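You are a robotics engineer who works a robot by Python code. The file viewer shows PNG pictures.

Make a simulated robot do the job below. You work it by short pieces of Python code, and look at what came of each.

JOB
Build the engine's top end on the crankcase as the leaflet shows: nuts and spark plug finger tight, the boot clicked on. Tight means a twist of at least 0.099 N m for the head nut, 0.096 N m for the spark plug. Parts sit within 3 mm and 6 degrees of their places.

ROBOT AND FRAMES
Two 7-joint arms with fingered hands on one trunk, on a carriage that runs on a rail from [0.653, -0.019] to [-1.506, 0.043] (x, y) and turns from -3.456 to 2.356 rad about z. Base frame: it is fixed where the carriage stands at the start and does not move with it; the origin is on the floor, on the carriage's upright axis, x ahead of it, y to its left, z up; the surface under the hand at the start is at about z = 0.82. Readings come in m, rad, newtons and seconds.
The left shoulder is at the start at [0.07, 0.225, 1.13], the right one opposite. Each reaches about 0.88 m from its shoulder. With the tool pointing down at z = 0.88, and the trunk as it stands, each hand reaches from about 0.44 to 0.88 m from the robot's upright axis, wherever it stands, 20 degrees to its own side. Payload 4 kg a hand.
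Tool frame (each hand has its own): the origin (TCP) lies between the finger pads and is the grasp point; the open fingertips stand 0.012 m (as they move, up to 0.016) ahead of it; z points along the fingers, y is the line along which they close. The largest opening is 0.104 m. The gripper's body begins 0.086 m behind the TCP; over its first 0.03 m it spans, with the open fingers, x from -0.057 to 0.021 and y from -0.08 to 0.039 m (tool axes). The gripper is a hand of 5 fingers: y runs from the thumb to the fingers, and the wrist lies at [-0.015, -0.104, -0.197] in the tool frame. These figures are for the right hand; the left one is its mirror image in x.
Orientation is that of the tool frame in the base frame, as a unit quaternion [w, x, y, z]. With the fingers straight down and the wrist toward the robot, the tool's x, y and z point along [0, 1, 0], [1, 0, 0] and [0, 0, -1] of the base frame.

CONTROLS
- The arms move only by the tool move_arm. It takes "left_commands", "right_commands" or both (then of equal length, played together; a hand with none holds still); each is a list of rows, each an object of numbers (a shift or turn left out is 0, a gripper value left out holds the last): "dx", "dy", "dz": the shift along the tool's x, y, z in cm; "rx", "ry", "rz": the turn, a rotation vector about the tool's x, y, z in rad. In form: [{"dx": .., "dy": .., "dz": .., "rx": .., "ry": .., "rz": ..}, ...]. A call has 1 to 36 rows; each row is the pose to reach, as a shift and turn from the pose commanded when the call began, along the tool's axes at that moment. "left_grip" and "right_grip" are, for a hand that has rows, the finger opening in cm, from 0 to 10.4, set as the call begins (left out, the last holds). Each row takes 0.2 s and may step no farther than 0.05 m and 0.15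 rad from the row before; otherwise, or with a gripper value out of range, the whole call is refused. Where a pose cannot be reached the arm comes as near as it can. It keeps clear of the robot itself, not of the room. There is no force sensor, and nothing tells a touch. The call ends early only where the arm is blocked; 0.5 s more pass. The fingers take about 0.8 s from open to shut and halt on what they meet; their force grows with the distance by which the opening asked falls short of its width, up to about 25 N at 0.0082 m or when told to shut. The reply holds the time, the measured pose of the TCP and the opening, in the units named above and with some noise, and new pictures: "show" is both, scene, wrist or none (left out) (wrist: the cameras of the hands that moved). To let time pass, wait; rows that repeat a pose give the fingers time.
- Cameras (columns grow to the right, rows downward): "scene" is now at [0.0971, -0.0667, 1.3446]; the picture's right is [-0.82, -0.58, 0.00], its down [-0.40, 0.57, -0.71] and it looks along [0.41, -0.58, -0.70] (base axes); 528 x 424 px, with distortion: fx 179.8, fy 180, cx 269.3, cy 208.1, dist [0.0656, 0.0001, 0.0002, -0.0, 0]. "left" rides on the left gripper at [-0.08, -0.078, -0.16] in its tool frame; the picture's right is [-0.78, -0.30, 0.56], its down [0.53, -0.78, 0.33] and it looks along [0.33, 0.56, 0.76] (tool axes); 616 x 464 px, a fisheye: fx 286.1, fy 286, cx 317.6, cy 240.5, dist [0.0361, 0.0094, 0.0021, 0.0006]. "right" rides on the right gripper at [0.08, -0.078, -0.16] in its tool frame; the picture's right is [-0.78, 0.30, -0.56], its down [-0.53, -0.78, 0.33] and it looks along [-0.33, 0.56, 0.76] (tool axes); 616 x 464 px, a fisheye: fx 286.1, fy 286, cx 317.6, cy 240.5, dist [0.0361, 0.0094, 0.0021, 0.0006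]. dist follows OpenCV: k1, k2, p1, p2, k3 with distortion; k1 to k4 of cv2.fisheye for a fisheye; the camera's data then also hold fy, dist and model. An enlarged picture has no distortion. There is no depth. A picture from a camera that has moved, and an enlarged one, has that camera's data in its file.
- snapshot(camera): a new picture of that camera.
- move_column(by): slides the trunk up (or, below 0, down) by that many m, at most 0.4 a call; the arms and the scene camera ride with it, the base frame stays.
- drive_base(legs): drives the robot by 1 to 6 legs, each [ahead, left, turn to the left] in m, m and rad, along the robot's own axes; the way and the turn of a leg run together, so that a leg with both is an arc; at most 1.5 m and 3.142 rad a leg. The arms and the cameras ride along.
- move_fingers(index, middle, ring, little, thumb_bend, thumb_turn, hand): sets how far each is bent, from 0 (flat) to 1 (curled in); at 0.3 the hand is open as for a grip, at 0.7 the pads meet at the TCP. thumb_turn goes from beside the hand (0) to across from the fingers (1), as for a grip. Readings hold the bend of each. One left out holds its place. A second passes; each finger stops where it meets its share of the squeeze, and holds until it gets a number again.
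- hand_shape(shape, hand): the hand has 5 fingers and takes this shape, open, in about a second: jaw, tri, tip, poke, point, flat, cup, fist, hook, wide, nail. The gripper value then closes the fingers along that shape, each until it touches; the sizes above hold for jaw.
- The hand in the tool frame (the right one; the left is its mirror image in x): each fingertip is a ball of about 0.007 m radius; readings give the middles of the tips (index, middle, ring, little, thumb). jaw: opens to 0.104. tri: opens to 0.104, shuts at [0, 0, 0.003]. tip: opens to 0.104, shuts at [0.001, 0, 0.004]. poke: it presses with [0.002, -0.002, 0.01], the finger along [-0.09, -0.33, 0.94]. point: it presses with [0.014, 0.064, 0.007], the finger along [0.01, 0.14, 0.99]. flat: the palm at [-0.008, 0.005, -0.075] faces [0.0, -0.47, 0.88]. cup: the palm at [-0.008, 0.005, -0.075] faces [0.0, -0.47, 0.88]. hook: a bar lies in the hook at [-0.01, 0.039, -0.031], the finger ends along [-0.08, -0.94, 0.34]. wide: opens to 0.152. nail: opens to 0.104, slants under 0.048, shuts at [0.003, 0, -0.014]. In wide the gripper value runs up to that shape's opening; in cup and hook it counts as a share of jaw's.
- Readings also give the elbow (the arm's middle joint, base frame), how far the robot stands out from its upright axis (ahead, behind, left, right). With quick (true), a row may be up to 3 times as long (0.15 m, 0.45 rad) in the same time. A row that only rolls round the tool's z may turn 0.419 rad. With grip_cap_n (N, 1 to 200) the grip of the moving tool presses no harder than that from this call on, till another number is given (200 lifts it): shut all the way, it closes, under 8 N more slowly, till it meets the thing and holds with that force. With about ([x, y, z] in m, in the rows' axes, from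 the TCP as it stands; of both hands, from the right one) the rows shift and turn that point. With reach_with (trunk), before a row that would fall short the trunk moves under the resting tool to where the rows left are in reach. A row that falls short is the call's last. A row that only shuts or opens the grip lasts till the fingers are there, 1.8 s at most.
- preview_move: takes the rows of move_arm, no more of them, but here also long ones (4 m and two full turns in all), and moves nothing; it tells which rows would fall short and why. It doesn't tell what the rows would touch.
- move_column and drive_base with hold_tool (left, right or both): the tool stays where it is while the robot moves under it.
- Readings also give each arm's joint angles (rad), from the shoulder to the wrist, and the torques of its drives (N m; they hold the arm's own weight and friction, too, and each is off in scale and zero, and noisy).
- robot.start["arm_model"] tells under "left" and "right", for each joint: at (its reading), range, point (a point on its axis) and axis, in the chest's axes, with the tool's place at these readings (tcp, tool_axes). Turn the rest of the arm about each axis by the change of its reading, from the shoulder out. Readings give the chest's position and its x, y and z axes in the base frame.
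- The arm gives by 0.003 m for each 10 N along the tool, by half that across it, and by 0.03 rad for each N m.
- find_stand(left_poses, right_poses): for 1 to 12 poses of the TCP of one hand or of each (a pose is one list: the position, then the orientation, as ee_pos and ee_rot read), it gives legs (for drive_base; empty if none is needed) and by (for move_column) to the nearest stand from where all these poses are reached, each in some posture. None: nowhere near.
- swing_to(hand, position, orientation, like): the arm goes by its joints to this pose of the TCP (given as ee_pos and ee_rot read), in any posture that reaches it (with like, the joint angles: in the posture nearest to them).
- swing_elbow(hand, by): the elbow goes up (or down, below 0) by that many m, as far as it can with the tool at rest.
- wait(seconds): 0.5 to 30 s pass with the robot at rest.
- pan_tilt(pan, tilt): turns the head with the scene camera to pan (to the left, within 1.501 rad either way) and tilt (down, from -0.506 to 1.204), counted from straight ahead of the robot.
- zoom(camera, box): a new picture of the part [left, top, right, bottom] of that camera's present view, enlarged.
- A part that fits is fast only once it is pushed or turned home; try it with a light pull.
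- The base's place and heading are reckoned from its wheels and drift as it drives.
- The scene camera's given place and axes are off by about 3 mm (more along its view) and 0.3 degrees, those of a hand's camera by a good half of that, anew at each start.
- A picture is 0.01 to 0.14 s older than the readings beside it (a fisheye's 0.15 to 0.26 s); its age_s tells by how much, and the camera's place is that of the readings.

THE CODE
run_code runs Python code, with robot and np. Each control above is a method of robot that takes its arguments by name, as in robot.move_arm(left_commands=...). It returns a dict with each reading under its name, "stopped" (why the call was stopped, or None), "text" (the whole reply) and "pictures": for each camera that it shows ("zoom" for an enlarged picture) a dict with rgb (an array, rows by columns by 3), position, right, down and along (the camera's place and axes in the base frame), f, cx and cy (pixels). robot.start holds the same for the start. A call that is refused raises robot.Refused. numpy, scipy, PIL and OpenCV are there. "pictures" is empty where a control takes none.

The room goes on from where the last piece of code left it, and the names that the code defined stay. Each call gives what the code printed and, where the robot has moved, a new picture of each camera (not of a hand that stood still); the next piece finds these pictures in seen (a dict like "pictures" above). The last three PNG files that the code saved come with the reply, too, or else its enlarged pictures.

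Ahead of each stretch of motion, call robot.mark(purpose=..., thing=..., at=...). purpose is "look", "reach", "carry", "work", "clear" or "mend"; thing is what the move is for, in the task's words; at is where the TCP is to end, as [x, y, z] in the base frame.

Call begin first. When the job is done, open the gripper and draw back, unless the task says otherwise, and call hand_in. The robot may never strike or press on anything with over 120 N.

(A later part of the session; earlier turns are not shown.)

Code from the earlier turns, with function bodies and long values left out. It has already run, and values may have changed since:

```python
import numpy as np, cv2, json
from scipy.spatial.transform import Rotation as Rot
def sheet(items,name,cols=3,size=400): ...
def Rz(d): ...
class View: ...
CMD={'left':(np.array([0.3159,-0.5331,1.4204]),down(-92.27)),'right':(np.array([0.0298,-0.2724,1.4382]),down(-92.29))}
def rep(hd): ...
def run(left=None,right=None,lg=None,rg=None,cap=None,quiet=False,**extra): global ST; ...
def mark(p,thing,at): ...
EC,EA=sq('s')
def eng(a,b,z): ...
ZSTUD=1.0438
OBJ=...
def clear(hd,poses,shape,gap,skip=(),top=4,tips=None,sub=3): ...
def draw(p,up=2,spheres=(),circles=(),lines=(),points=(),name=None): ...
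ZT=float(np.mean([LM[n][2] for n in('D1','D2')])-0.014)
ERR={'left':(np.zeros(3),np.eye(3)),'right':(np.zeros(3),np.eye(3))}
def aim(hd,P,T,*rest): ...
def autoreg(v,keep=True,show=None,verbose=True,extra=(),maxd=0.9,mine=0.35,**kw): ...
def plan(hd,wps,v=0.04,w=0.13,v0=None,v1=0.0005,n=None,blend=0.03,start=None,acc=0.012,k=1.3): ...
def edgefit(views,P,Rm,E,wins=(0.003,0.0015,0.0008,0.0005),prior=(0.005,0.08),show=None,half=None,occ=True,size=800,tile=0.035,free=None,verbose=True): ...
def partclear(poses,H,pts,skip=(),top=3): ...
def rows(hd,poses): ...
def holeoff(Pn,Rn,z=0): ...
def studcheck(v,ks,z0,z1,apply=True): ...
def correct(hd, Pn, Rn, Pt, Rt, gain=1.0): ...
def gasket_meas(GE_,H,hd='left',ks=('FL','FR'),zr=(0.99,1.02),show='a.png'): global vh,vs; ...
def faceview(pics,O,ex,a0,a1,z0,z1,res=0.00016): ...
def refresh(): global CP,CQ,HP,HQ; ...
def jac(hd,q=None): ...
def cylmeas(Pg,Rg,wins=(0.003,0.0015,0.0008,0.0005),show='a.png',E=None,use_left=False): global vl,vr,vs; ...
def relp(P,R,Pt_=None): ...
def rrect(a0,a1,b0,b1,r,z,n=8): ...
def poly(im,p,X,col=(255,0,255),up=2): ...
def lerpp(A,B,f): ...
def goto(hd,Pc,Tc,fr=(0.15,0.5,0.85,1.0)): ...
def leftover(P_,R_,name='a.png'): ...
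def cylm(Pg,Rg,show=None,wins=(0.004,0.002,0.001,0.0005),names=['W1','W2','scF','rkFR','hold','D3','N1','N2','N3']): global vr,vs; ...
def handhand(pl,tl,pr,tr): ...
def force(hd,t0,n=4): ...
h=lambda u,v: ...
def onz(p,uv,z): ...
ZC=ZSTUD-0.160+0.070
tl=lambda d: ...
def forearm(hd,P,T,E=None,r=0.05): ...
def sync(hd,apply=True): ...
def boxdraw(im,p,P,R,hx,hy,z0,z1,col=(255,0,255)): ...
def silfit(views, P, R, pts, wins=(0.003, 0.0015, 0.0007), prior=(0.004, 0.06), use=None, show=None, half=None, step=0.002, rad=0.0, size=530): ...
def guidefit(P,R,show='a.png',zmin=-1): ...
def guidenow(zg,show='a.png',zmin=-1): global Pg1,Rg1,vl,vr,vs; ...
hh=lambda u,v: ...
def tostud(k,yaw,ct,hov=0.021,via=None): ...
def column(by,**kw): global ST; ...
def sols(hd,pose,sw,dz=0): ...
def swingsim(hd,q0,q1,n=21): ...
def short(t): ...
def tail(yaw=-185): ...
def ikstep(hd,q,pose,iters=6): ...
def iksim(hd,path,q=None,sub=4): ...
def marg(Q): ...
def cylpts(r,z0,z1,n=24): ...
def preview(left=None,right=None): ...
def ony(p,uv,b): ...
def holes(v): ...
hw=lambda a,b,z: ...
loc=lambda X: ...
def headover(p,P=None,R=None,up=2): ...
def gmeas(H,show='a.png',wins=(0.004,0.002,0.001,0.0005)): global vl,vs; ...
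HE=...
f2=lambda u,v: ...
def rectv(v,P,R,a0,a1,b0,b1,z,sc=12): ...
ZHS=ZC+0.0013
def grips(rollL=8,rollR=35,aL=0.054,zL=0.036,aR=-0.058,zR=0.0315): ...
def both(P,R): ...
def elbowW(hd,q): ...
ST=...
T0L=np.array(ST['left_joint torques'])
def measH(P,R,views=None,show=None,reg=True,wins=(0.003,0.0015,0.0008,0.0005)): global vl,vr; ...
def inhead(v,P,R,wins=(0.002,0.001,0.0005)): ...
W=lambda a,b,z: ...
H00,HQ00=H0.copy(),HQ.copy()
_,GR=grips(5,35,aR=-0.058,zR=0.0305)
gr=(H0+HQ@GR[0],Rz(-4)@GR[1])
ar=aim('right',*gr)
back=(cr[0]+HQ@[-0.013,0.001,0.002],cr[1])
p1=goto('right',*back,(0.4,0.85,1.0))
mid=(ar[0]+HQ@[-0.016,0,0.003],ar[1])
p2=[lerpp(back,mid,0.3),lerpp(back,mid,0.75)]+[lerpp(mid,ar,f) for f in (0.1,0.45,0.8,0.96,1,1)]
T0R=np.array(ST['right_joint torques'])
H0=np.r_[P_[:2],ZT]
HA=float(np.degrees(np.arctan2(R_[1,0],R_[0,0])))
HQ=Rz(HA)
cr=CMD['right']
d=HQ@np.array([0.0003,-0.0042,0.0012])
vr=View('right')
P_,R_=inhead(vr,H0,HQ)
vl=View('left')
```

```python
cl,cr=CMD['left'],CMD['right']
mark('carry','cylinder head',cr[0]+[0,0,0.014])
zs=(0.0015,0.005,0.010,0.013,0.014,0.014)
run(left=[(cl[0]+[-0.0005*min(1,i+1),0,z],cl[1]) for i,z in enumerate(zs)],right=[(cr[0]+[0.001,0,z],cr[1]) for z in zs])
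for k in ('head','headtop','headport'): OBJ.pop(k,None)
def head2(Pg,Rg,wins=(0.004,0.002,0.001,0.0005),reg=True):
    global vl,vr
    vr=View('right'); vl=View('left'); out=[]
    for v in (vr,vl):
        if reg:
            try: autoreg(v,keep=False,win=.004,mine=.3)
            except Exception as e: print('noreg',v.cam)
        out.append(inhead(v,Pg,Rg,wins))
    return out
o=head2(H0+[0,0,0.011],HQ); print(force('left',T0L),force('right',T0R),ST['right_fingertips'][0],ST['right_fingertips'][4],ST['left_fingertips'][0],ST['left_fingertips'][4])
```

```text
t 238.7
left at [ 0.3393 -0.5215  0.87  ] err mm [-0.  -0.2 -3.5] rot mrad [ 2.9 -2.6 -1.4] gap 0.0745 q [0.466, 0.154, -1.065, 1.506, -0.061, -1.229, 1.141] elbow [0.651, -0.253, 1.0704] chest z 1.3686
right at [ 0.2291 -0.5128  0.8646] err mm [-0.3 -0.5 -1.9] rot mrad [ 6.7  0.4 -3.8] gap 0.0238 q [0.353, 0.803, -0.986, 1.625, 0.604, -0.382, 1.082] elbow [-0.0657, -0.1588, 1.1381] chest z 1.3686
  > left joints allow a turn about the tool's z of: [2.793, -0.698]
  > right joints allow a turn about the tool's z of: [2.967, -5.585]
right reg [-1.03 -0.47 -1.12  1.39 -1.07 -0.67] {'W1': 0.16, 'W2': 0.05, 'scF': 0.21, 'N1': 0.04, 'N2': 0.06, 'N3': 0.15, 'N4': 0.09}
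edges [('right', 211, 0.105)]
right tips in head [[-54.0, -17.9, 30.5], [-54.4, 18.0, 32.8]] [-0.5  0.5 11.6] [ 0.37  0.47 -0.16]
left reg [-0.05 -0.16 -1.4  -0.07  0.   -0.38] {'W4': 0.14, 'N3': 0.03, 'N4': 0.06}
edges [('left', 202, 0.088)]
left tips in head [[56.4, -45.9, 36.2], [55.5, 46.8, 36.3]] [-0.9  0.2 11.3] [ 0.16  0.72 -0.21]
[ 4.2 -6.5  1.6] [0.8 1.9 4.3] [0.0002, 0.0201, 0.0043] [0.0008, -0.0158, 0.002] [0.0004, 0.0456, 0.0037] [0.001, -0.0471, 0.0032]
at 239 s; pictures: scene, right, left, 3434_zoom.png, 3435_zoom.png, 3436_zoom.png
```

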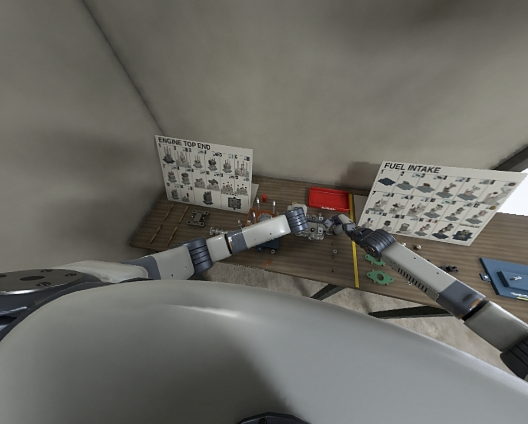

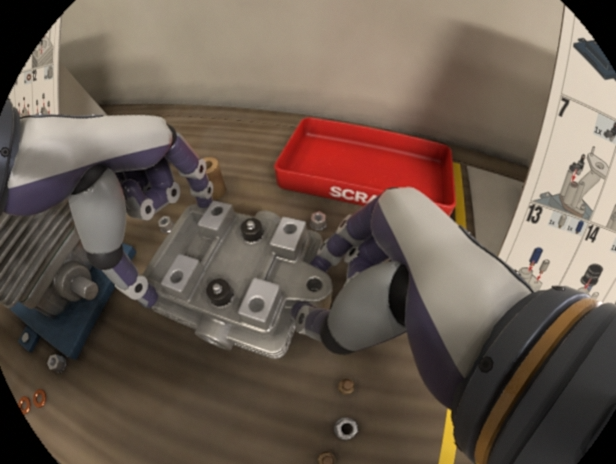

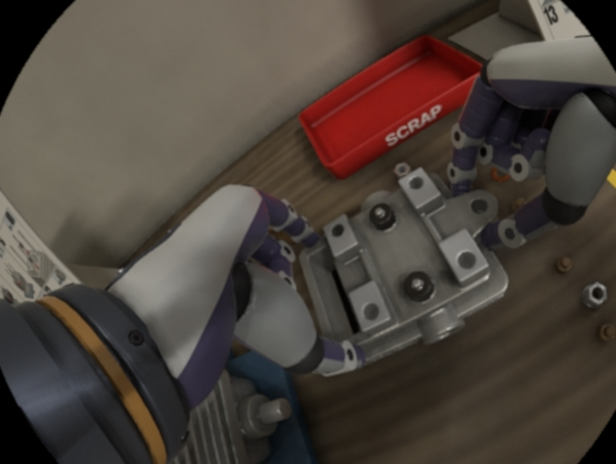

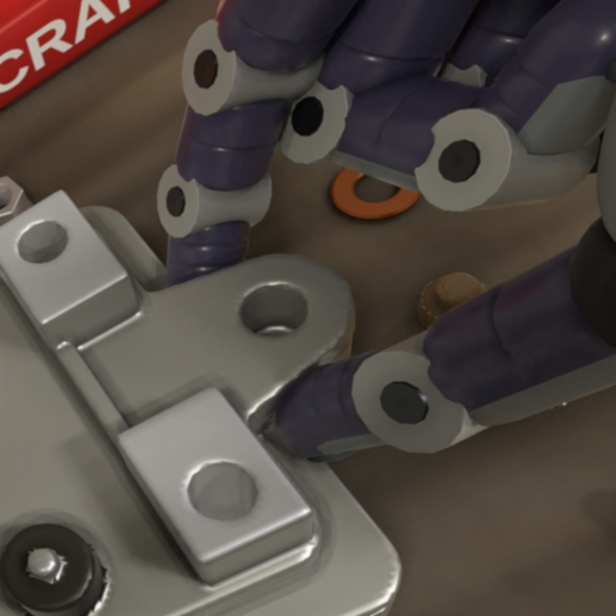

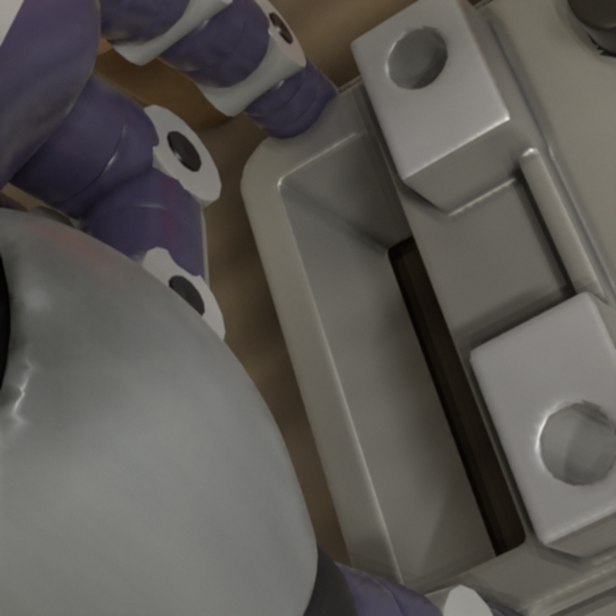

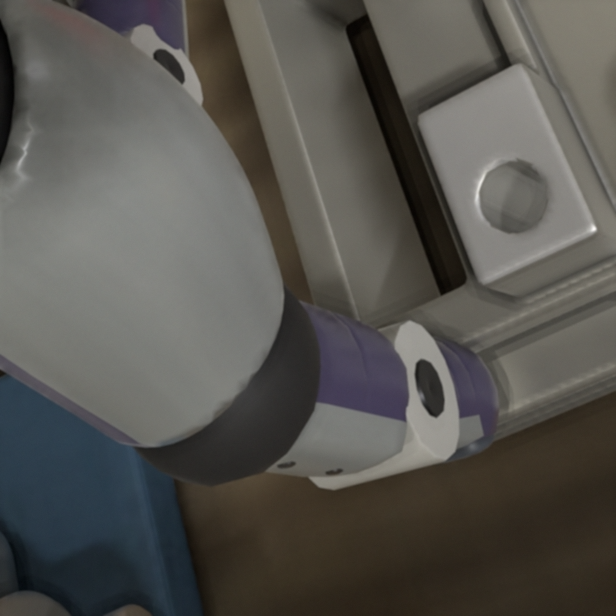

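```python
Pn=(o[0][0]+o[1][0])/2; Rn=lerpp(o[0],o[1],.5)[1]
def rigid(Pn,Rn,poses):
    out={'left':[],'right':[]}
    for hd in out:
        Pc,Tc=CMD[hd]; h_=(Rn.T@(Pc-Pn),Rn.T@Tc)
        out[hd]=[(P+R@h_[0],R@h_[1]) for P,R in poses]
    return out
Pt=eng(0,0,ZSTUD+0.010); Rt=Rz(EA)
hp=plan('right',[(np.array([Pn[0]+0.03,Pn[1]+0.012,Pt[2]+0.018]),Rt,0.09),(Pt+[-0.03,-0.008,0.008],Rt,0.02),(Pt,Rt)],v=0.028,v0=0.003,acc=0.007,start=(Pn,Rn)); hp+=[hp[-1]]
rg_=rigid(Pn,Rn,hp); print(len(hp)); print(np.round([p[0] for p in hp],3))
HPTS=np.array([[a,b,z] for a in np.linspace(-0.069,0.07,15) for b in np.linspace(-0.055,0.055,12) for z in (0,0.02,0.04)])
print(partclear(hp,(np.zeros(3),np.eye(3)),HPTS,top=5))
low=rigid(Pn,Rn,[(Pt-[0,0,z],Rt) for z in (0.03,0.06,0.1)])
for hd in('left','right'):
    Q,wv=iksim(hd,rg_[hd]+low[hd]); print(hd,wv,marg(Q),np.round(Q[len(hp)-1],2),clear(hd,rg_[hd]+low[hd],'tip',.084 if hd=='left' else .025),min(forearm(hd,*p,elbowW(hd,q))[0] for p,q in zip(rg_[hd],Q)))
print(preview(rg_['left']+low['left'],rg_['right']+low['right'])[:400])
```

```text
20
[[ 0.285 -0.517  0.837]
 [ 0.287 -0.516  0.849]
 [ 0.289 -0.515  0.869]
 [ 0.292 -0.514  0.894]
 [ 0.295 -0.513  0.921]
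 [ 0.299 -0.511  0.948]
 [ 0.302 -0.51   0.975]
 [ 0.307 -0.508  1.002]
 [ 0.315 -0.506  1.028]
 [ 0.33  -0.502  1.05 ]
 [ 0.353 -0.496  1.064]
 [ 0.379 -0.49   1.067]
 [ 0.405 -0.483  1.066]
 [ 0.432 -0.477  1.064]
 [ 0.455 -0.471  1.061]
 [ 0.471 -0.467  1.058]
 [ 0.481 -0.464  1.055]
 [ 0.484 -0.464  1.054]
 [ 0.485 -0.463  1.054]
 [ 0.485 -0.463  1.054]]
[(10.1, 'studBL'), (10.1, 'studBR'), (10.1, 'studFL'), (10.1, 'studFR'), (16.7, 'table')]
left 0.0 [1.37 0.56 1.5  0.13 2.47 0.1  1.86] [ 0.42  0.61 -0.57  2.38  0.39 -1.77  0.91] [(9.4, 'studFL', 'thumb'), (12.1, 'studBL', 'f0'), (19.3, 'guide', 'thumb'), (33.0, 'studFR', 'wrist')] (8, 'studFR')
right 0.0 [1.5  0.88 1.46 0.27 2.14 0.72 1.5 ] [ 0.61  0.48 -1.03  2.21  0.33 -1.29  1.5 ] [(13.9, 'studFR', 'thumb'), (15.3, 'studBR', 'f0'), (27.7, 'cyltop', 'thumb'), (34.9, 'cylinder', 'thumb')] (154, 'peg1')
every row is in reach
left fingertips at the last pose, as now bent (base frame): [[0.539, -0.512, 0.994], [0.553, -0.464, 1.056], [0.57, -0.461, 1.062], [0.582, -0.46, 1.065], [0.541, -0.42, 0.994]]
right fingertips at the last pose, as now bent (base frame): [[0.432, -0.48, 0.987], [0.389, -0.456, 1.033], [0.372, -0.453, 1.028], [0.359, -0.451, 1.025], [0.432, -0.445, 0.988]]
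at 239 s; pictures: scene
```

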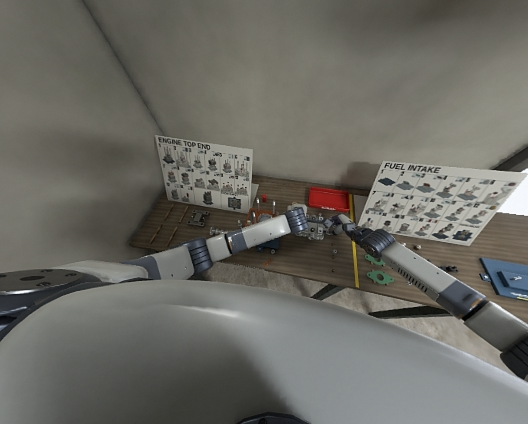

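```python
mark('carry','cylinder head',rg_['right'][-1][0])
run(left=rg_['left'],right=rg_['right'])
H0,HQ=eng(0,0,ZSTUD),Rz(EA)
o=head2(Pt-[0,0,0.001],Rt)
print(ST['right_fingertips'][0],ST['right_fingertips'][4],ST['left_fingertips'][0],ST['left_fingertips'][4])
vs=View('scene'); autoreg(vs,keep=False,win=.004,mine=.3)
sheet([draw(v.look(eng(0.0,0,ZSTUD),0.09),1) for v in (vs,vl,vr)],'a.png',3,660)
```

```text
t 242.8
left at [ 0.5412 -0.4669  1.0973] err mm [ 1.4 -1.1 -0.5] rot mrad [ 6.2  2.  -5.8] gap 0.0745 q [0.48, 0.684, -0.632, 2.37, 0.449, -1.731, 0.983] elbow [0.8213, -0.2376, 1.1352] chest z 1.3685
right at [ 0.4288 -0.4604  1.0908] err mm [-1.  -0.8  1.2] rot mrad [ 3.8  2.3 -5.4] gap 0.0235 q [0.621, 0.476, -1.033, 2.211, 0.337, -1.299, 1.508] elbow [0.024, -0.2526, 1.1266] chest z 1.3685
  > left joints allow a turn about the tool's z of: [4.363, -0.349]
  > right joints allow a turn about the tool's z of: [1.571, -1.047]
right reg [-1.3  -0.77  0.23 -0.53  0.03  0.56] {'W1': 0.12, 'W2': 0.11, 'scF': 0.29, 'rkFR': 0.03, 'rkFL': 0.08, 'hold': 0.1, 'N1': 0.02}
edges [('right', 213, 0.103)]
right tips in head [[-54.4, -17.8, 30.5], [-55.0, 18.1, 32.4]] [-0.  -1.7 13.6] [ 0.41  0.22 -0.27]
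left reg [-1.07 -0.57 -0.87  0.88 -1.    0.6 ] {'W1': 0.28, 'W2': 0.29, 'W3': 0.13, 'scF': 0.13, 'rkFR': 0.05, 'rkFL': 0.14, 'rkBL': 0.14, 'hold': 0.1, 'N1': 0.31, 'N2': 0.58, 'N3': 0.98}
edges [('left', 208, 0.088)]
left tips in head [[56.7, -45.9, 36.9], [55.6, 46.8, 36.4]] [-0.5 -2.  12.2] [ 0.56 -0.02 -0.15]
[0.0002, 0.0201, 0.0043] [0.0008, -0.0158, 0.002] [0.0004, 0.0456, 0.0037] [0.001, -0.0471, 0.0032]
scene reg [ 0.08  0.1   0.06  0.12 -0.21 -0.07] {'W1': 0.02, 'W2': 0.01, 'scF': 0.04, 'rkFR': 0.06, 'hold': 0.07, 'N1': 0.04, 'N2': 0.1, 'N4': 0.05}
at 243 s; pictures: scene, right, left, a.png
```

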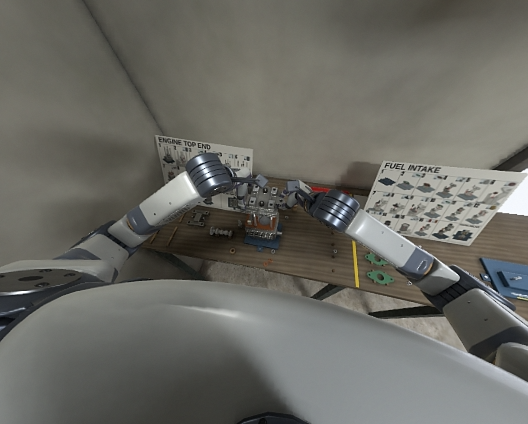

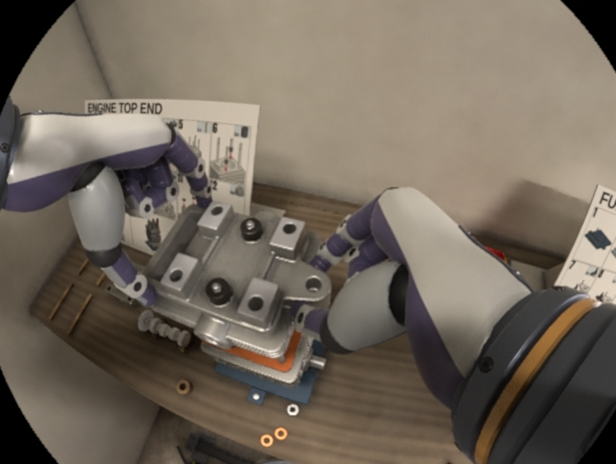

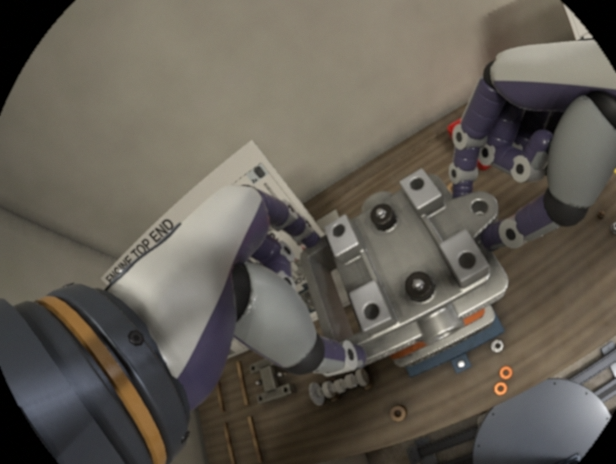

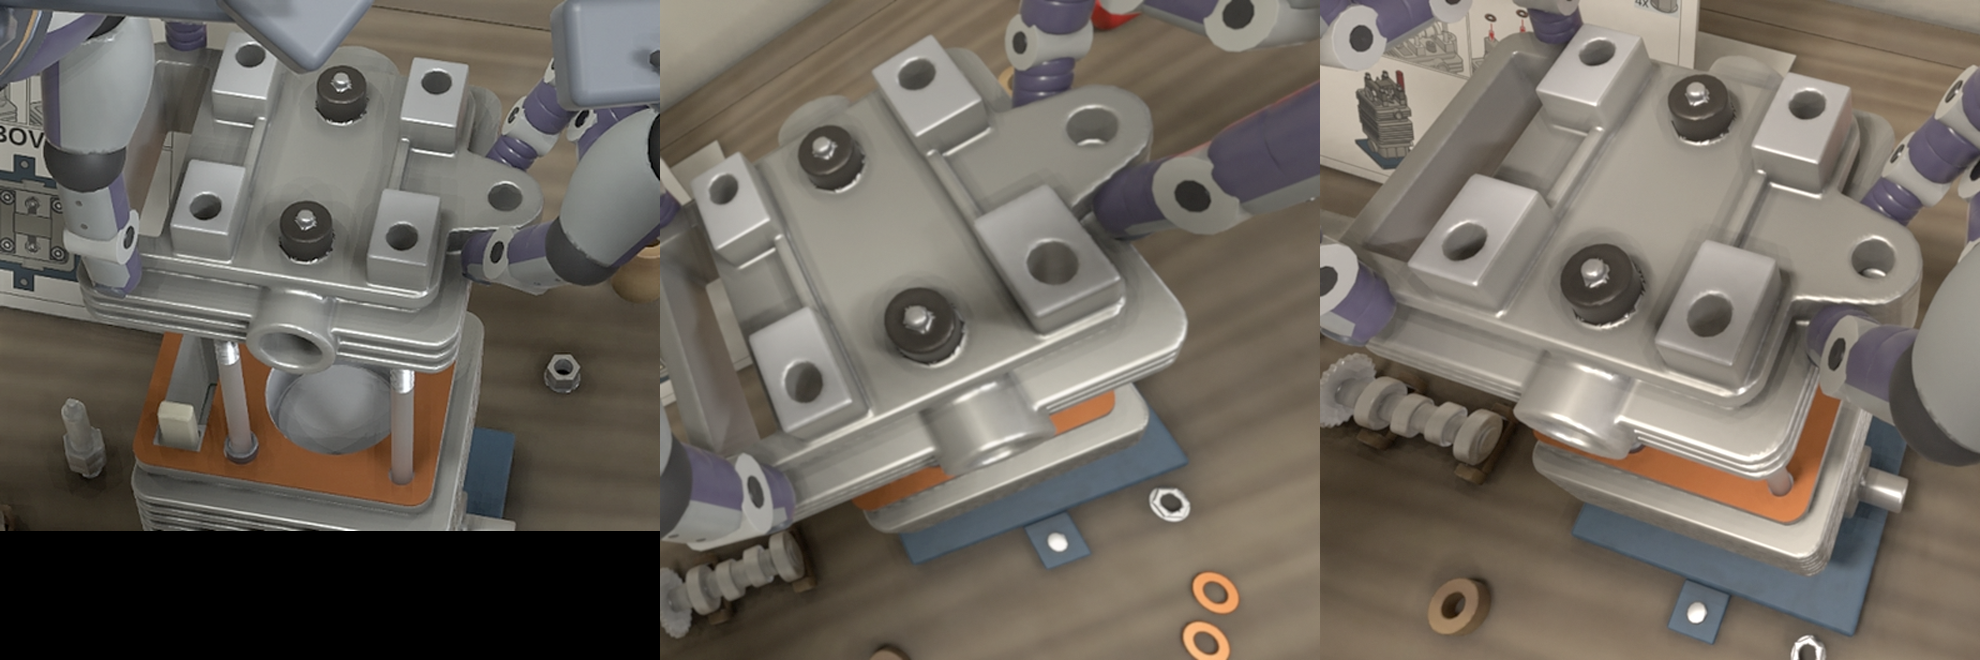

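```python
def head3(Pg,Rg,wins=(0.003,0.0015,0.0008,0.0005),fresh=True,show=None):
    global vs,vl,vr
    if fresh:
        vs=View('scene'); vr=View('right'); vl=View('left')
        for v in (vs,vr,vl): autoreg(v,keep=False,win=.004,mine=.3,verbose=False)
    o=[inhead(v,Pg,Rg,wins) for v in (vr,vl)]
    P_,R_=edgefit([vs],*lerpp(o[0],o[1],.5),HE,wins=wins[1:],prior=((0.003,0.003,0.0005),0.01)); print('scene',relp(P_,R_))
    P_,R_=edgefit([vs,vr,vl],*lerpp(o[0],o[1],.5),HE,wins=wins[1:],prior=(0.003,0.03),show=show,size=660); print('all',relp(P_,R_)); holeoff(P_,R_)
    return P_,R_
Pn,Rn=head3(*o[0],fresh=False)
def hmove(Pn,Rn,z,gxy=0.6,grot=0.7,fr=(0.15,0.45,0.75,0.93,1,1),tgt=(0,0)):
    Pt=eng(tgt[0],tgt[1],z); Pt[:2]=Pn[:2]+(Pt[:2]-Pn[:2])*gxy; Rt_=lerpp((Pn,Rn),(Pn,Rz(EA)),grot)[1]
    ps=[]
    for i,f in enumerate(fr):
        g=min(1,(i+1)/2); P,R=lerpp((Pn,Rn),(Pt,Rt_),g); P=P.copy(); P[2]=Pn[2]+(z-Pn[2])*f; ps.append((P,R))
    return rigid(Pn,Rn,ps)
m=hmove(Pn,Rn,ZSTUD+0.004)
run(**m)
Pn,Rn=head3(eng(0,0,ZSTUD+0.0035),Rz(EA))
```

```text
edges [('right', 214, 0.12)]
right tips in head [[-54.6, -17.8, 30.6], [-55.0, 18.1, 32.5]] [ 0.3 -1.5 13.9] [ 0.5  -0.16 -0.18]
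edges [('left', 208, 0.083)]
left tips in head [[56.7, -45.9, 37.0], [55.6, 46.8, 36.4]] [-0.5 -1.9 12.2] [ 0.66  0.01 -0.18]
edges [('scene', 130, 0.064)]
scene (array([ 0.41, -1.22, 13.02]), array([ 0.55,  0.1 , -0.42]))
edges [('scene', 131, 0.333), ('right', 212, 0.116), ('left', 197, 0.198)]
all (array([-0.15, -1.07, 13.84]), array([ 0.89,  0.08, -0.24]))
FL [-0.05 -1.2  14.26]  BL [-0.31 -1.19 13.33]  BR [-0.3  -0.94 13.42]  FR [-0.04 -0.95 14.34]  
t 244.2
left at [ 0.5416 -0.4657  1.0882] err mm [ 1.7 -1.1  0.2] rot mrad [ 5.1  0.7 -6.3] gap 0.0745 q [0.45, 0.693, -0.648, 2.372, 0.41, -1.7, 0.986] elbow [0.8251, -0.2293, 1.133] chest z 1.3685
right at [ 0.429  -0.4602  1.0817] err mm [-0.9 -1.4  2.1] rot mrad [ 2.   1.4 -1.9] gap 0.0234 q [0.602, 0.485, -1.044, 2.201, 0.314, -1.264, 1.499] elbow [0.0226, -0.2494, 1.1187] chest z 1.3685
  > left joints allow a turn about the tool's z of: [4.363, -0.349]
  > right joints allow a turn about the tool's z of: [1.571, -5.061]
edges [('right', 212, 0.115)]
right tips in head [[-54.5, -17.9, 30.6], [-54.9, 18.0, 32.5]] [0.9 0.3 4.7] [-0.26  0.02  0.37]
edges [('left', 204, 0.095)]
left tips in head [[56.4, -46.0, 36.8], [55.0, 47.0, 36.8]] [ 0.4 -0.5  3.5] [-0.11  0.02  0.39]
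edges [('scene', 130, 0.074)]
scene (array([ 0.45, -0.24,  3.4 ]), array([-0.24,  0.18,  0.15]))
edges [('scene', 132, 0.138), ('right', 211, 0.138), ('left', 203, 0.214)]
all (array([0.54, 0.39, 4.65]), array([-0.1 ,  0.12,  0.35]))
FL [0.38 0.57 4.53]  BL [0.74 0.56 4.64]  BR [0.73 0.19 4.77]  FR [0.37 0.2  4.66]
at 244 s; pictures: scene, right, left, 3589_zoom.png, 3590_zoom.png, 3591_zoom.png
```

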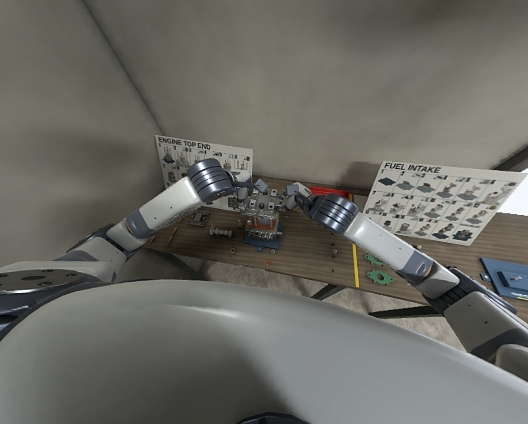

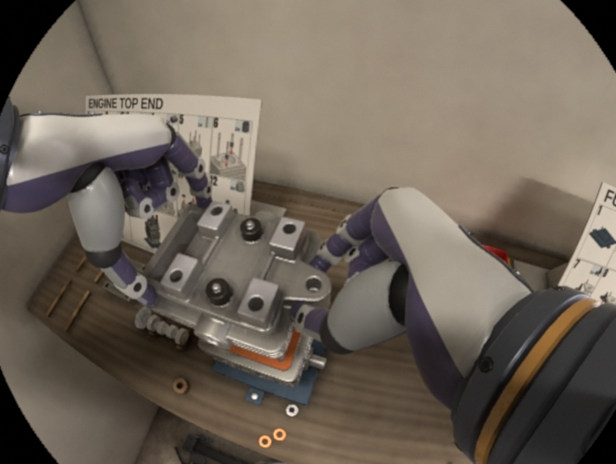

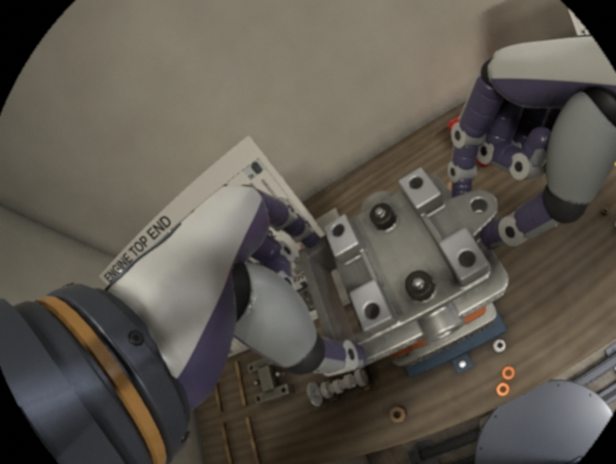

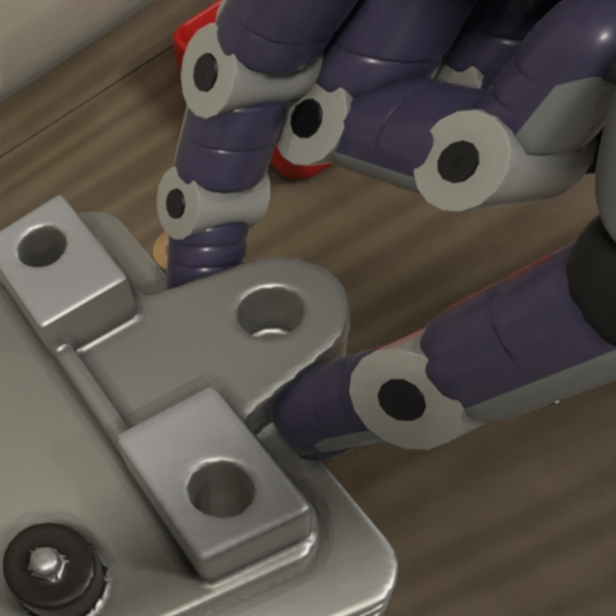

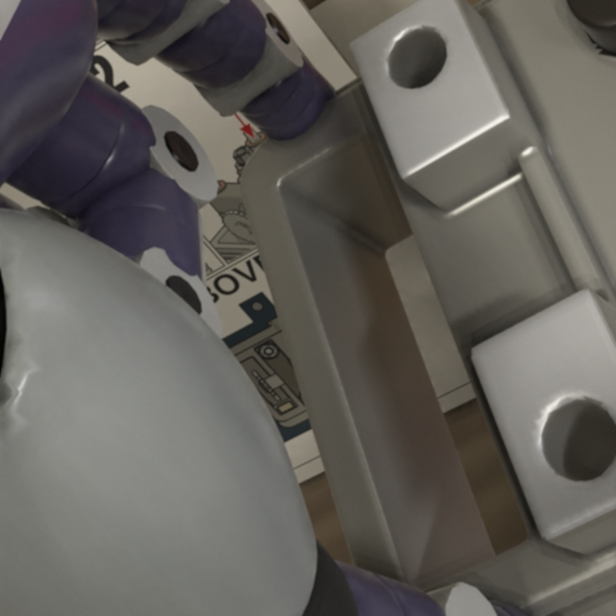

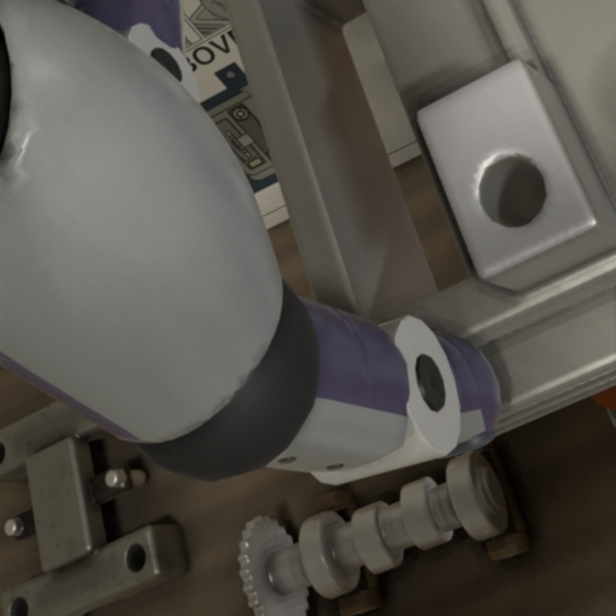

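```python
m=hmove(Pn,Rn,ZSTUD-0.009,gxy=0.3,grot=0.3,fr=(0.12,0.3,0.5,0.72,0.92,1,1))
run(**m)
Pn,Rn=head3(eng(0,0,ZSTUD-0.009),Rz(EA))
```

```text
t 245.7
left at [ 0.5412 -0.466   1.0742] err mm [ 1.5 -1.2 -0.2] rot mrad [ 2.7  1.4 -2.4] gap 0.0744 q [0.419, 0.698, -0.66, 2.358, 0.379, -1.66, 0.988] elbow [0.8236, -0.22, 1.1295] chest z 1.3686
right at [ 0.4286 -0.4607  1.0677] err mm [-1.1 -1.9  1.7] rot mrad [0.9 2.  1.8] gap 0.0234 q [0.576, 0.49, -1.052, 2.176, 0.291, -1.22, 1.494] elbow [0.0224, -0.2469, 1.1159] chest z 1.3686
  > left joints allow a turn about the tool's z of: [4.363, -0.524]
  > right joints allow a turn about the tool's z of: [1.571, -5.934]
edges [('right', 210, 0.121)]
right tips in head [[-54.2, -17.9, 30.8], [-55.1, 17.4, 33.4]] [ 0.6 -0.1 -9.9] [-0.33 -0.67  0.12]
edges [('left', 202, 0.089)]
left tips in head [[56.4, -46.0, 36.9], [54.5, 47.0, 37.1]] [  0.5   0.4 -10. ] [-0.39 -0.33  0.13]
edges [('scene', 129, 0.062)]
scene (array([  0.58,   0.36, -10.02]), array([-0.07, -0.54,  0.28]))
edges [('scene', 129, 0.076), ('right', 210, 0.188), ('left', 202, 0.13)]
all (array([ 0.74,  0.34, -9.96]), array([-0.18, -0.66,  0.24]))
FL [ 0.63  0.46 -9.71]  BL [ 0.88  0.45 -9.52]  BR [  0.88   0.2  -10.21]  FR [  0.62   0.2  -10.41]
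at 246 s; pictures: scene, right, left, 3655_zoom.png, 3656_zoom.png, 3657_zoom.png
```

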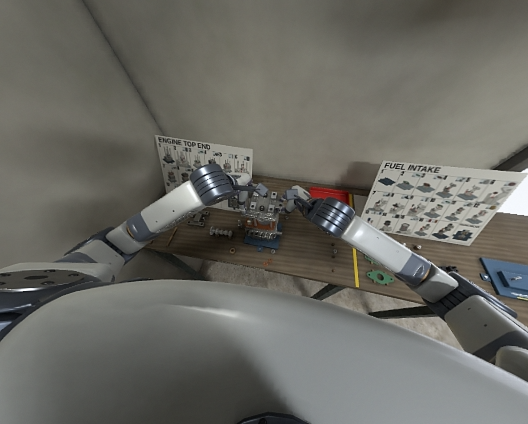

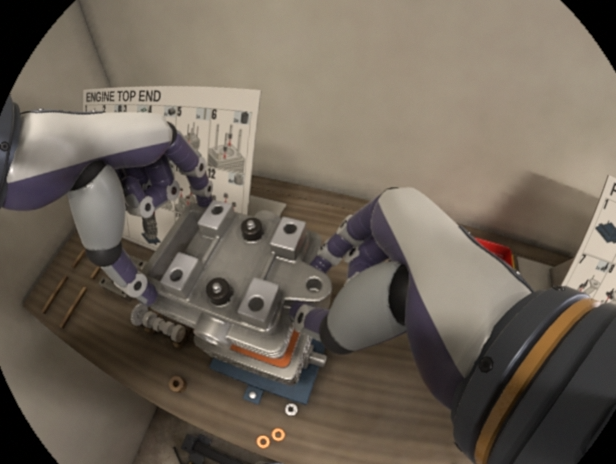

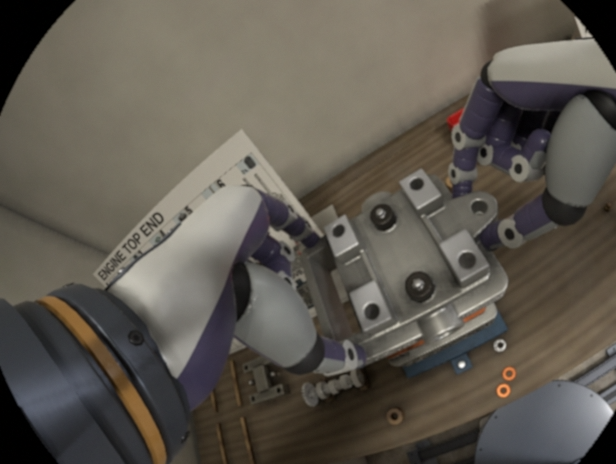

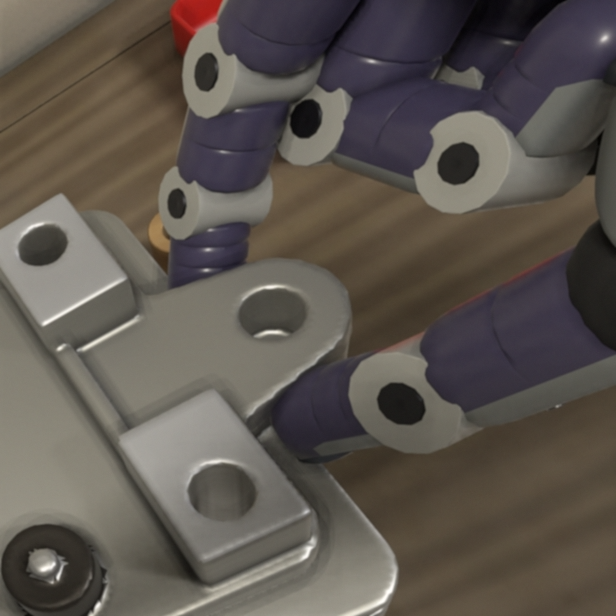

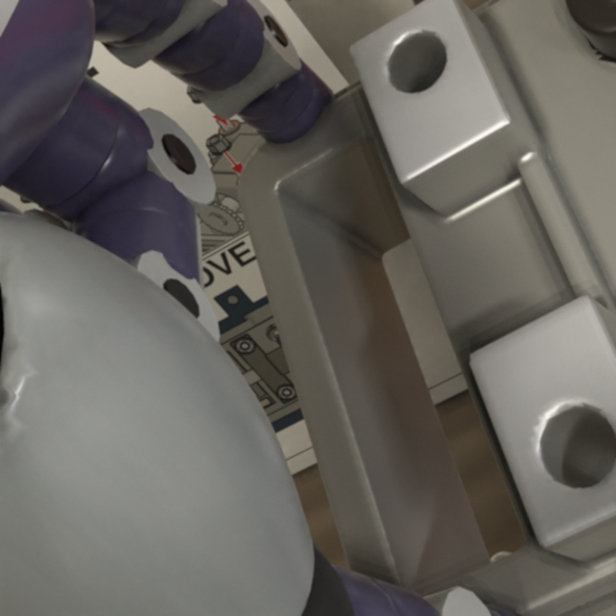

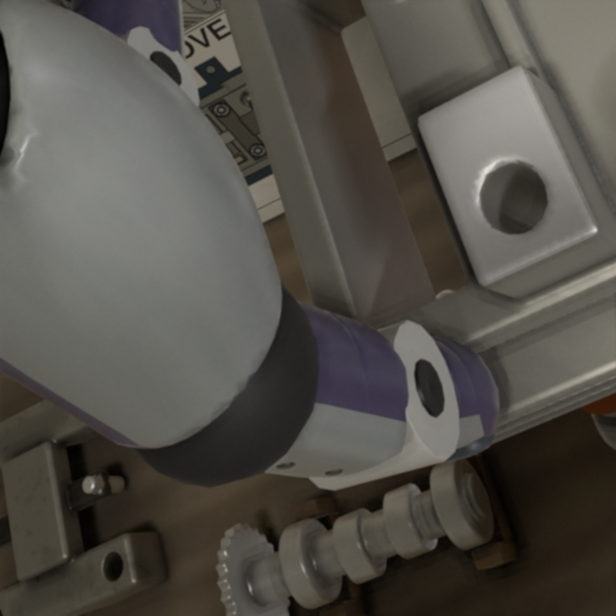

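```python
m=hmove(Pn,Rn,ZHS+0.0095,gxy=0.3,grot=0.6,fr=(0.04,0.13,0.27,0.43,0.59,0.73,0.84,0.92,0.97,1,1))
mark('carry','cylinder head',m['right'][-1][0]-[0,0,0.0095])
run(**m)
Pn,Rn=head3(eng(0,0,ZHS+0.0095),Rz(EA)); print((Pn[2]-ZHS)*1000)
sheet([draw(v.look(eng(0.01,0.02,ZC+0.03),0.085),1) for v in (vs,vl,vr)],'a.png',3,660)
```

```text
t 248.2
left at [ 0.5411 -0.4654  1.0024] err mm [ 1.4 -0.2 -2.4] rot mrad [ 4.5  2.4 -2.1] gap 0.0744 q [0.278, 0.71, -0.716, 2.25, 0.241, -1.443, 0.997] elbow [0.8284, -0.1857, 1.115] chest z 1.3682
right at [ 0.4289 -0.4596  0.9957] err mm [-0.8 -0.7 -1.4] rot mrad [ 3.8 -3.1 -4.6] gap 0.0234 q [0.468, 0.501, -1.103, 2.051, 0.166, -1.042, 1.504] elbow [0.0184, -0.2129, 1.0984] chest z 1.3682
  > left joints allow a turn about the tool's z of: [4.363, -0.698]
  > right joints allow a turn about the tool's z of: [1.92, -5.934]
edges [('right', 204, 0.129)]
right tips in head [[-54.7, -17.8, 31.2], [-55.3, 17.5, 33.9]] [  0.4  -0.5 -80.4] [-0.34 -0.65  0.17]
edges [('left', 196, 0.094)]
left tips in head [[56.3, -46.0, 37.4], [54.6, 47.0, 37.8]] [ -0.3  -0.8 -81.8] [-0.37 -0.3   0.08]
edges [('scene', 113, 0.075)]
scene (array([  0.16,   0.2 , -80.84]), array([-0.12, -0.58,  0.05]))
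edges [('scene', 110, 0.121), ('right', 197, 0.172), ('left', 192, 0.166)]
all (array([ -0.19,  -0.33, -80.59]), array([-0.21, -0.24, -0.07]))
FL [ -0.17  -0.37 -80.58]  BL [ -0.24  -0.36 -80.36]  BR [ -0.24  -0.29 -80.61]  FR [ -0.17  -0.29 -80.83]  
8.10609420017716
at 248 s; pictures: scene, right, left, a.png
```

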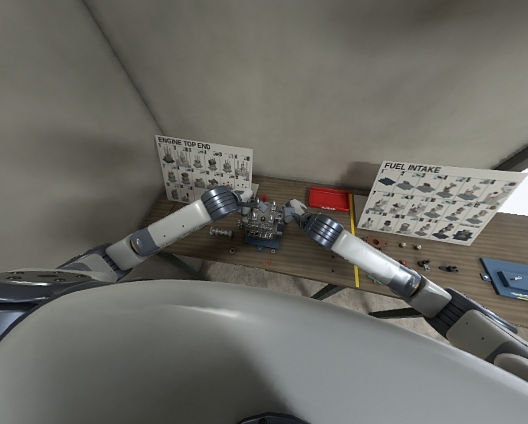

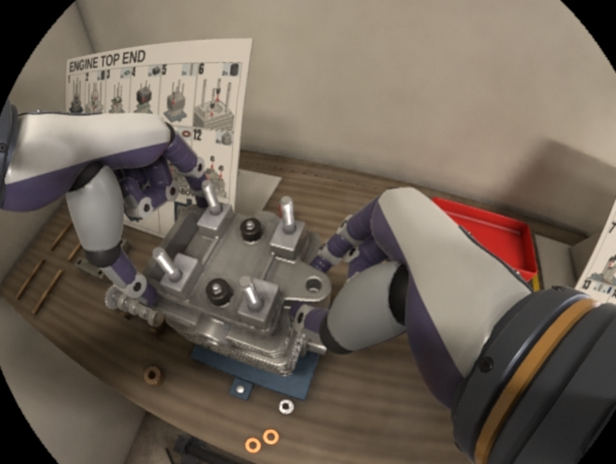

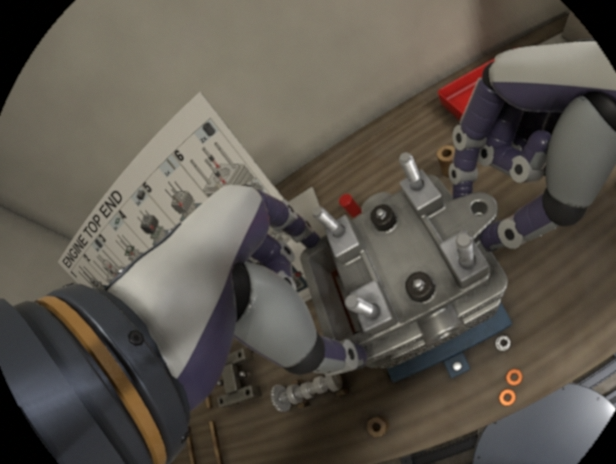

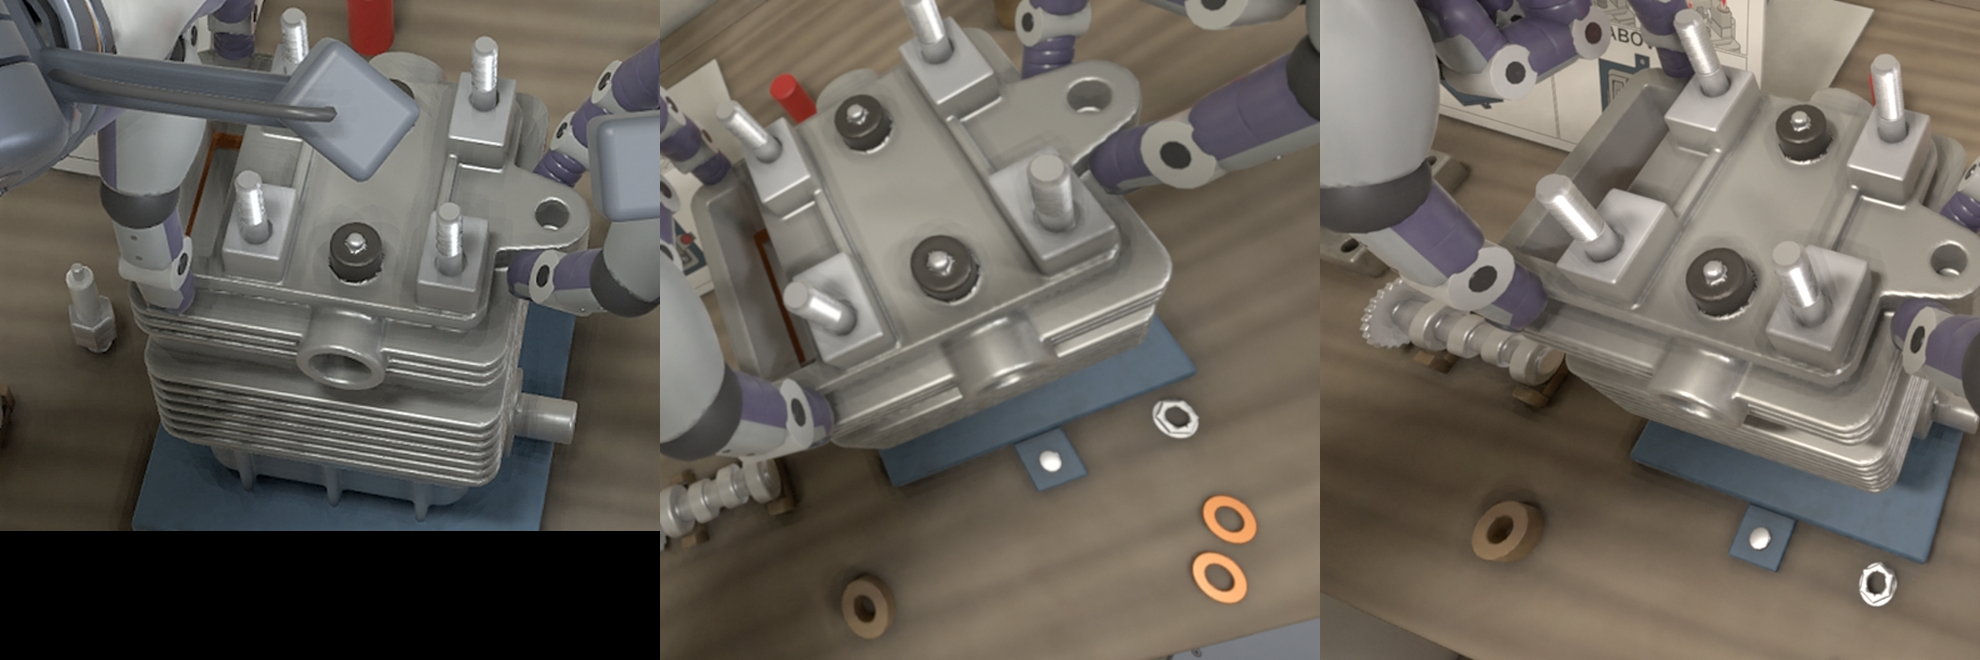

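```python
m=hmove(Pn,Rn,ZHS-0.0025,gxy=0.5,grot=0.5,fr=(0.12,0.3,0.5,0.7,0.88,1,1),tgt=(0.0003,-0.0003))
run(**m)
Pn,Rn=head3(eng(0,0,ZHS+0.001),Rz(EA),wins=(0.004,0.002,0.001,0.0005)); print((Pn[2]-ZHS)*1000)
```

```text
STOPPED stopped in row 7 (right hand): the arm was blocked; the commanded pose is now the measured one
t: 250.2
left_ee_pos: [0.5394, -0.4668, 1.0015]
left_ee_rot: [0.012, 0.999, -0.004, -0.044]
left_finger_gap: 0.0714
left_shape: nail
left_bend: [0.71, 1.0, 1.0, 1.0, 0.61, 1.0]
left_fingertips: [[-0.0029, 0.0086, 0.0001], [0.0093, -0.0018, -0.0591], [0.0244, -0.0033, -0.0665], [0.0373, -0.0063, -0.0702], [-0.0027, -0.0082, -0.0027]]
left_joint angles: [0.281, 0.714, -0.731, 2.241, 0.229, -1.424, 1.012]
left_joint torques: [6.4, 6.55, 4.6, 5.58, -0.41, 0.64, -0.02]
left_elbow: [0.8284, -0.1857, 1.115]
right_ee_pos: [0.4287, -0.4612, 1.0049]
right_ee_rot: [0.019, 0.951, -0.012, 0.307]
right_finger_gap: 0.0155
right_shape: tip
right_bend: [0.72, 1.0, 1.0, 1.0, 0.66, 1.0]
right_fingertips: [[0.003, 0.0022, -0.0002], [-0.0083, -0.0017, -0.0584], [-0.0247, -0.004, -0.0649], [-0.0362, -0.0056, -0.0708], [-0.0019, -0.0082, 0.0003]]
right_joint angles: [0.471, 0.503, -1.094, 2.059, 0.166, -1.037, 1.497]
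right_joint torques: [12.85, -0.06, 4.14, 4.09, -0.69, 0.94, 0.16]
right_elbow: [0.0182, -0.2151, 1.0983]
left joints allow a turn about the tool's z of: [4.363, -1.047]
right joints allow a turn about the tool's z of: [1.92, -5.934]
trunk travel left (down, up): [-0.863, 0.077]
robot x, y, heading: [0.4043, -0.0133, -1.607]
stands out: [0.491, 0.228, 0.515, 2.128]
chest position: [0.3995, -0.0104, 1.3666]
chest axes: [[-0.0384, -0.9993, 0.0007], [0.9993, -0.0384, 0.0002], [-0.0002, 0.0008, 1.0]]
head pan, tilt: [0.201, 1.002]
stopped in row 7 (right hand): the arm was blocked; the commanded pose is now the measured one
t 250.2
left at [ 0.5394 -0.4668  1.0015] err mm [-0.7 -1.6  7.5] rot mrad [-9.3  4.5 -0.2] gap 0.0714 q [0.281, 0.714, -0.731, 2.241, 0.229, -1.424, 1.012] elbow [0.8284, -0.1857, 1.115] chest z 1.3666
right at [ 0.4287 -0.4612  1.0049] err mm [-1.3 -2.3 18.3] rot mrad [-16.5 -11.1  -0.5] gap 0.0155 q [0.471, 0.503, -1.094, 2.059, 0.166, -1.037, 1.497] elbow [0.0182, -0.2151, 1.0983] chest z 1.3666
  > left joints allow a turn about the tool's z of: [4.363, -1.047]
  > right joints allow a turn about the tool's z of: [1.92, -5.934]
  > stopped in row 7 (right hand): the arm was blocked; the commanded pose is now the measured one
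edges [('right', 149, 0.115)]
right tips in head [[-55.8, -0.3, 50.5], [-59.4, 10.0, 47.0]] [  0.9  -1.1 -87.8] [-0.18  0.24 -0.14]
edges [('left', 146, 0.085)]
left tips in head [[49.9, -8.2, 44.6], [50.1, 8.7, 47.1]] [  0.7  -1.1 -88.7] [-0.16  0.02 -0.03]
edges [('scene', 107, 0.075)]
scene (array([  1.13,  -0.29, -88.67]), array([ 0.32,  0.21, -0.3 ]))
edges [('scene', 109, 0.247), ('right', 146, 0.15), ('left', 143, 0.129)]
all (array([  0.48,  -0.37, -87.79]), array([ 0.22,  0.42, -0.24]))
FL [  0.59  -0.5  -87.9 ]  BL [  0.34  -0.5  -88.12]  BR [  0.35  -0.25 -87.68]  FR [  0.6   -0.26 -87.45]  
0.9148081100810446
at 254 s; pictures: scene, right, left, 3781_zoom.png, 3782_zoom.png, 3783_zoom.png
```

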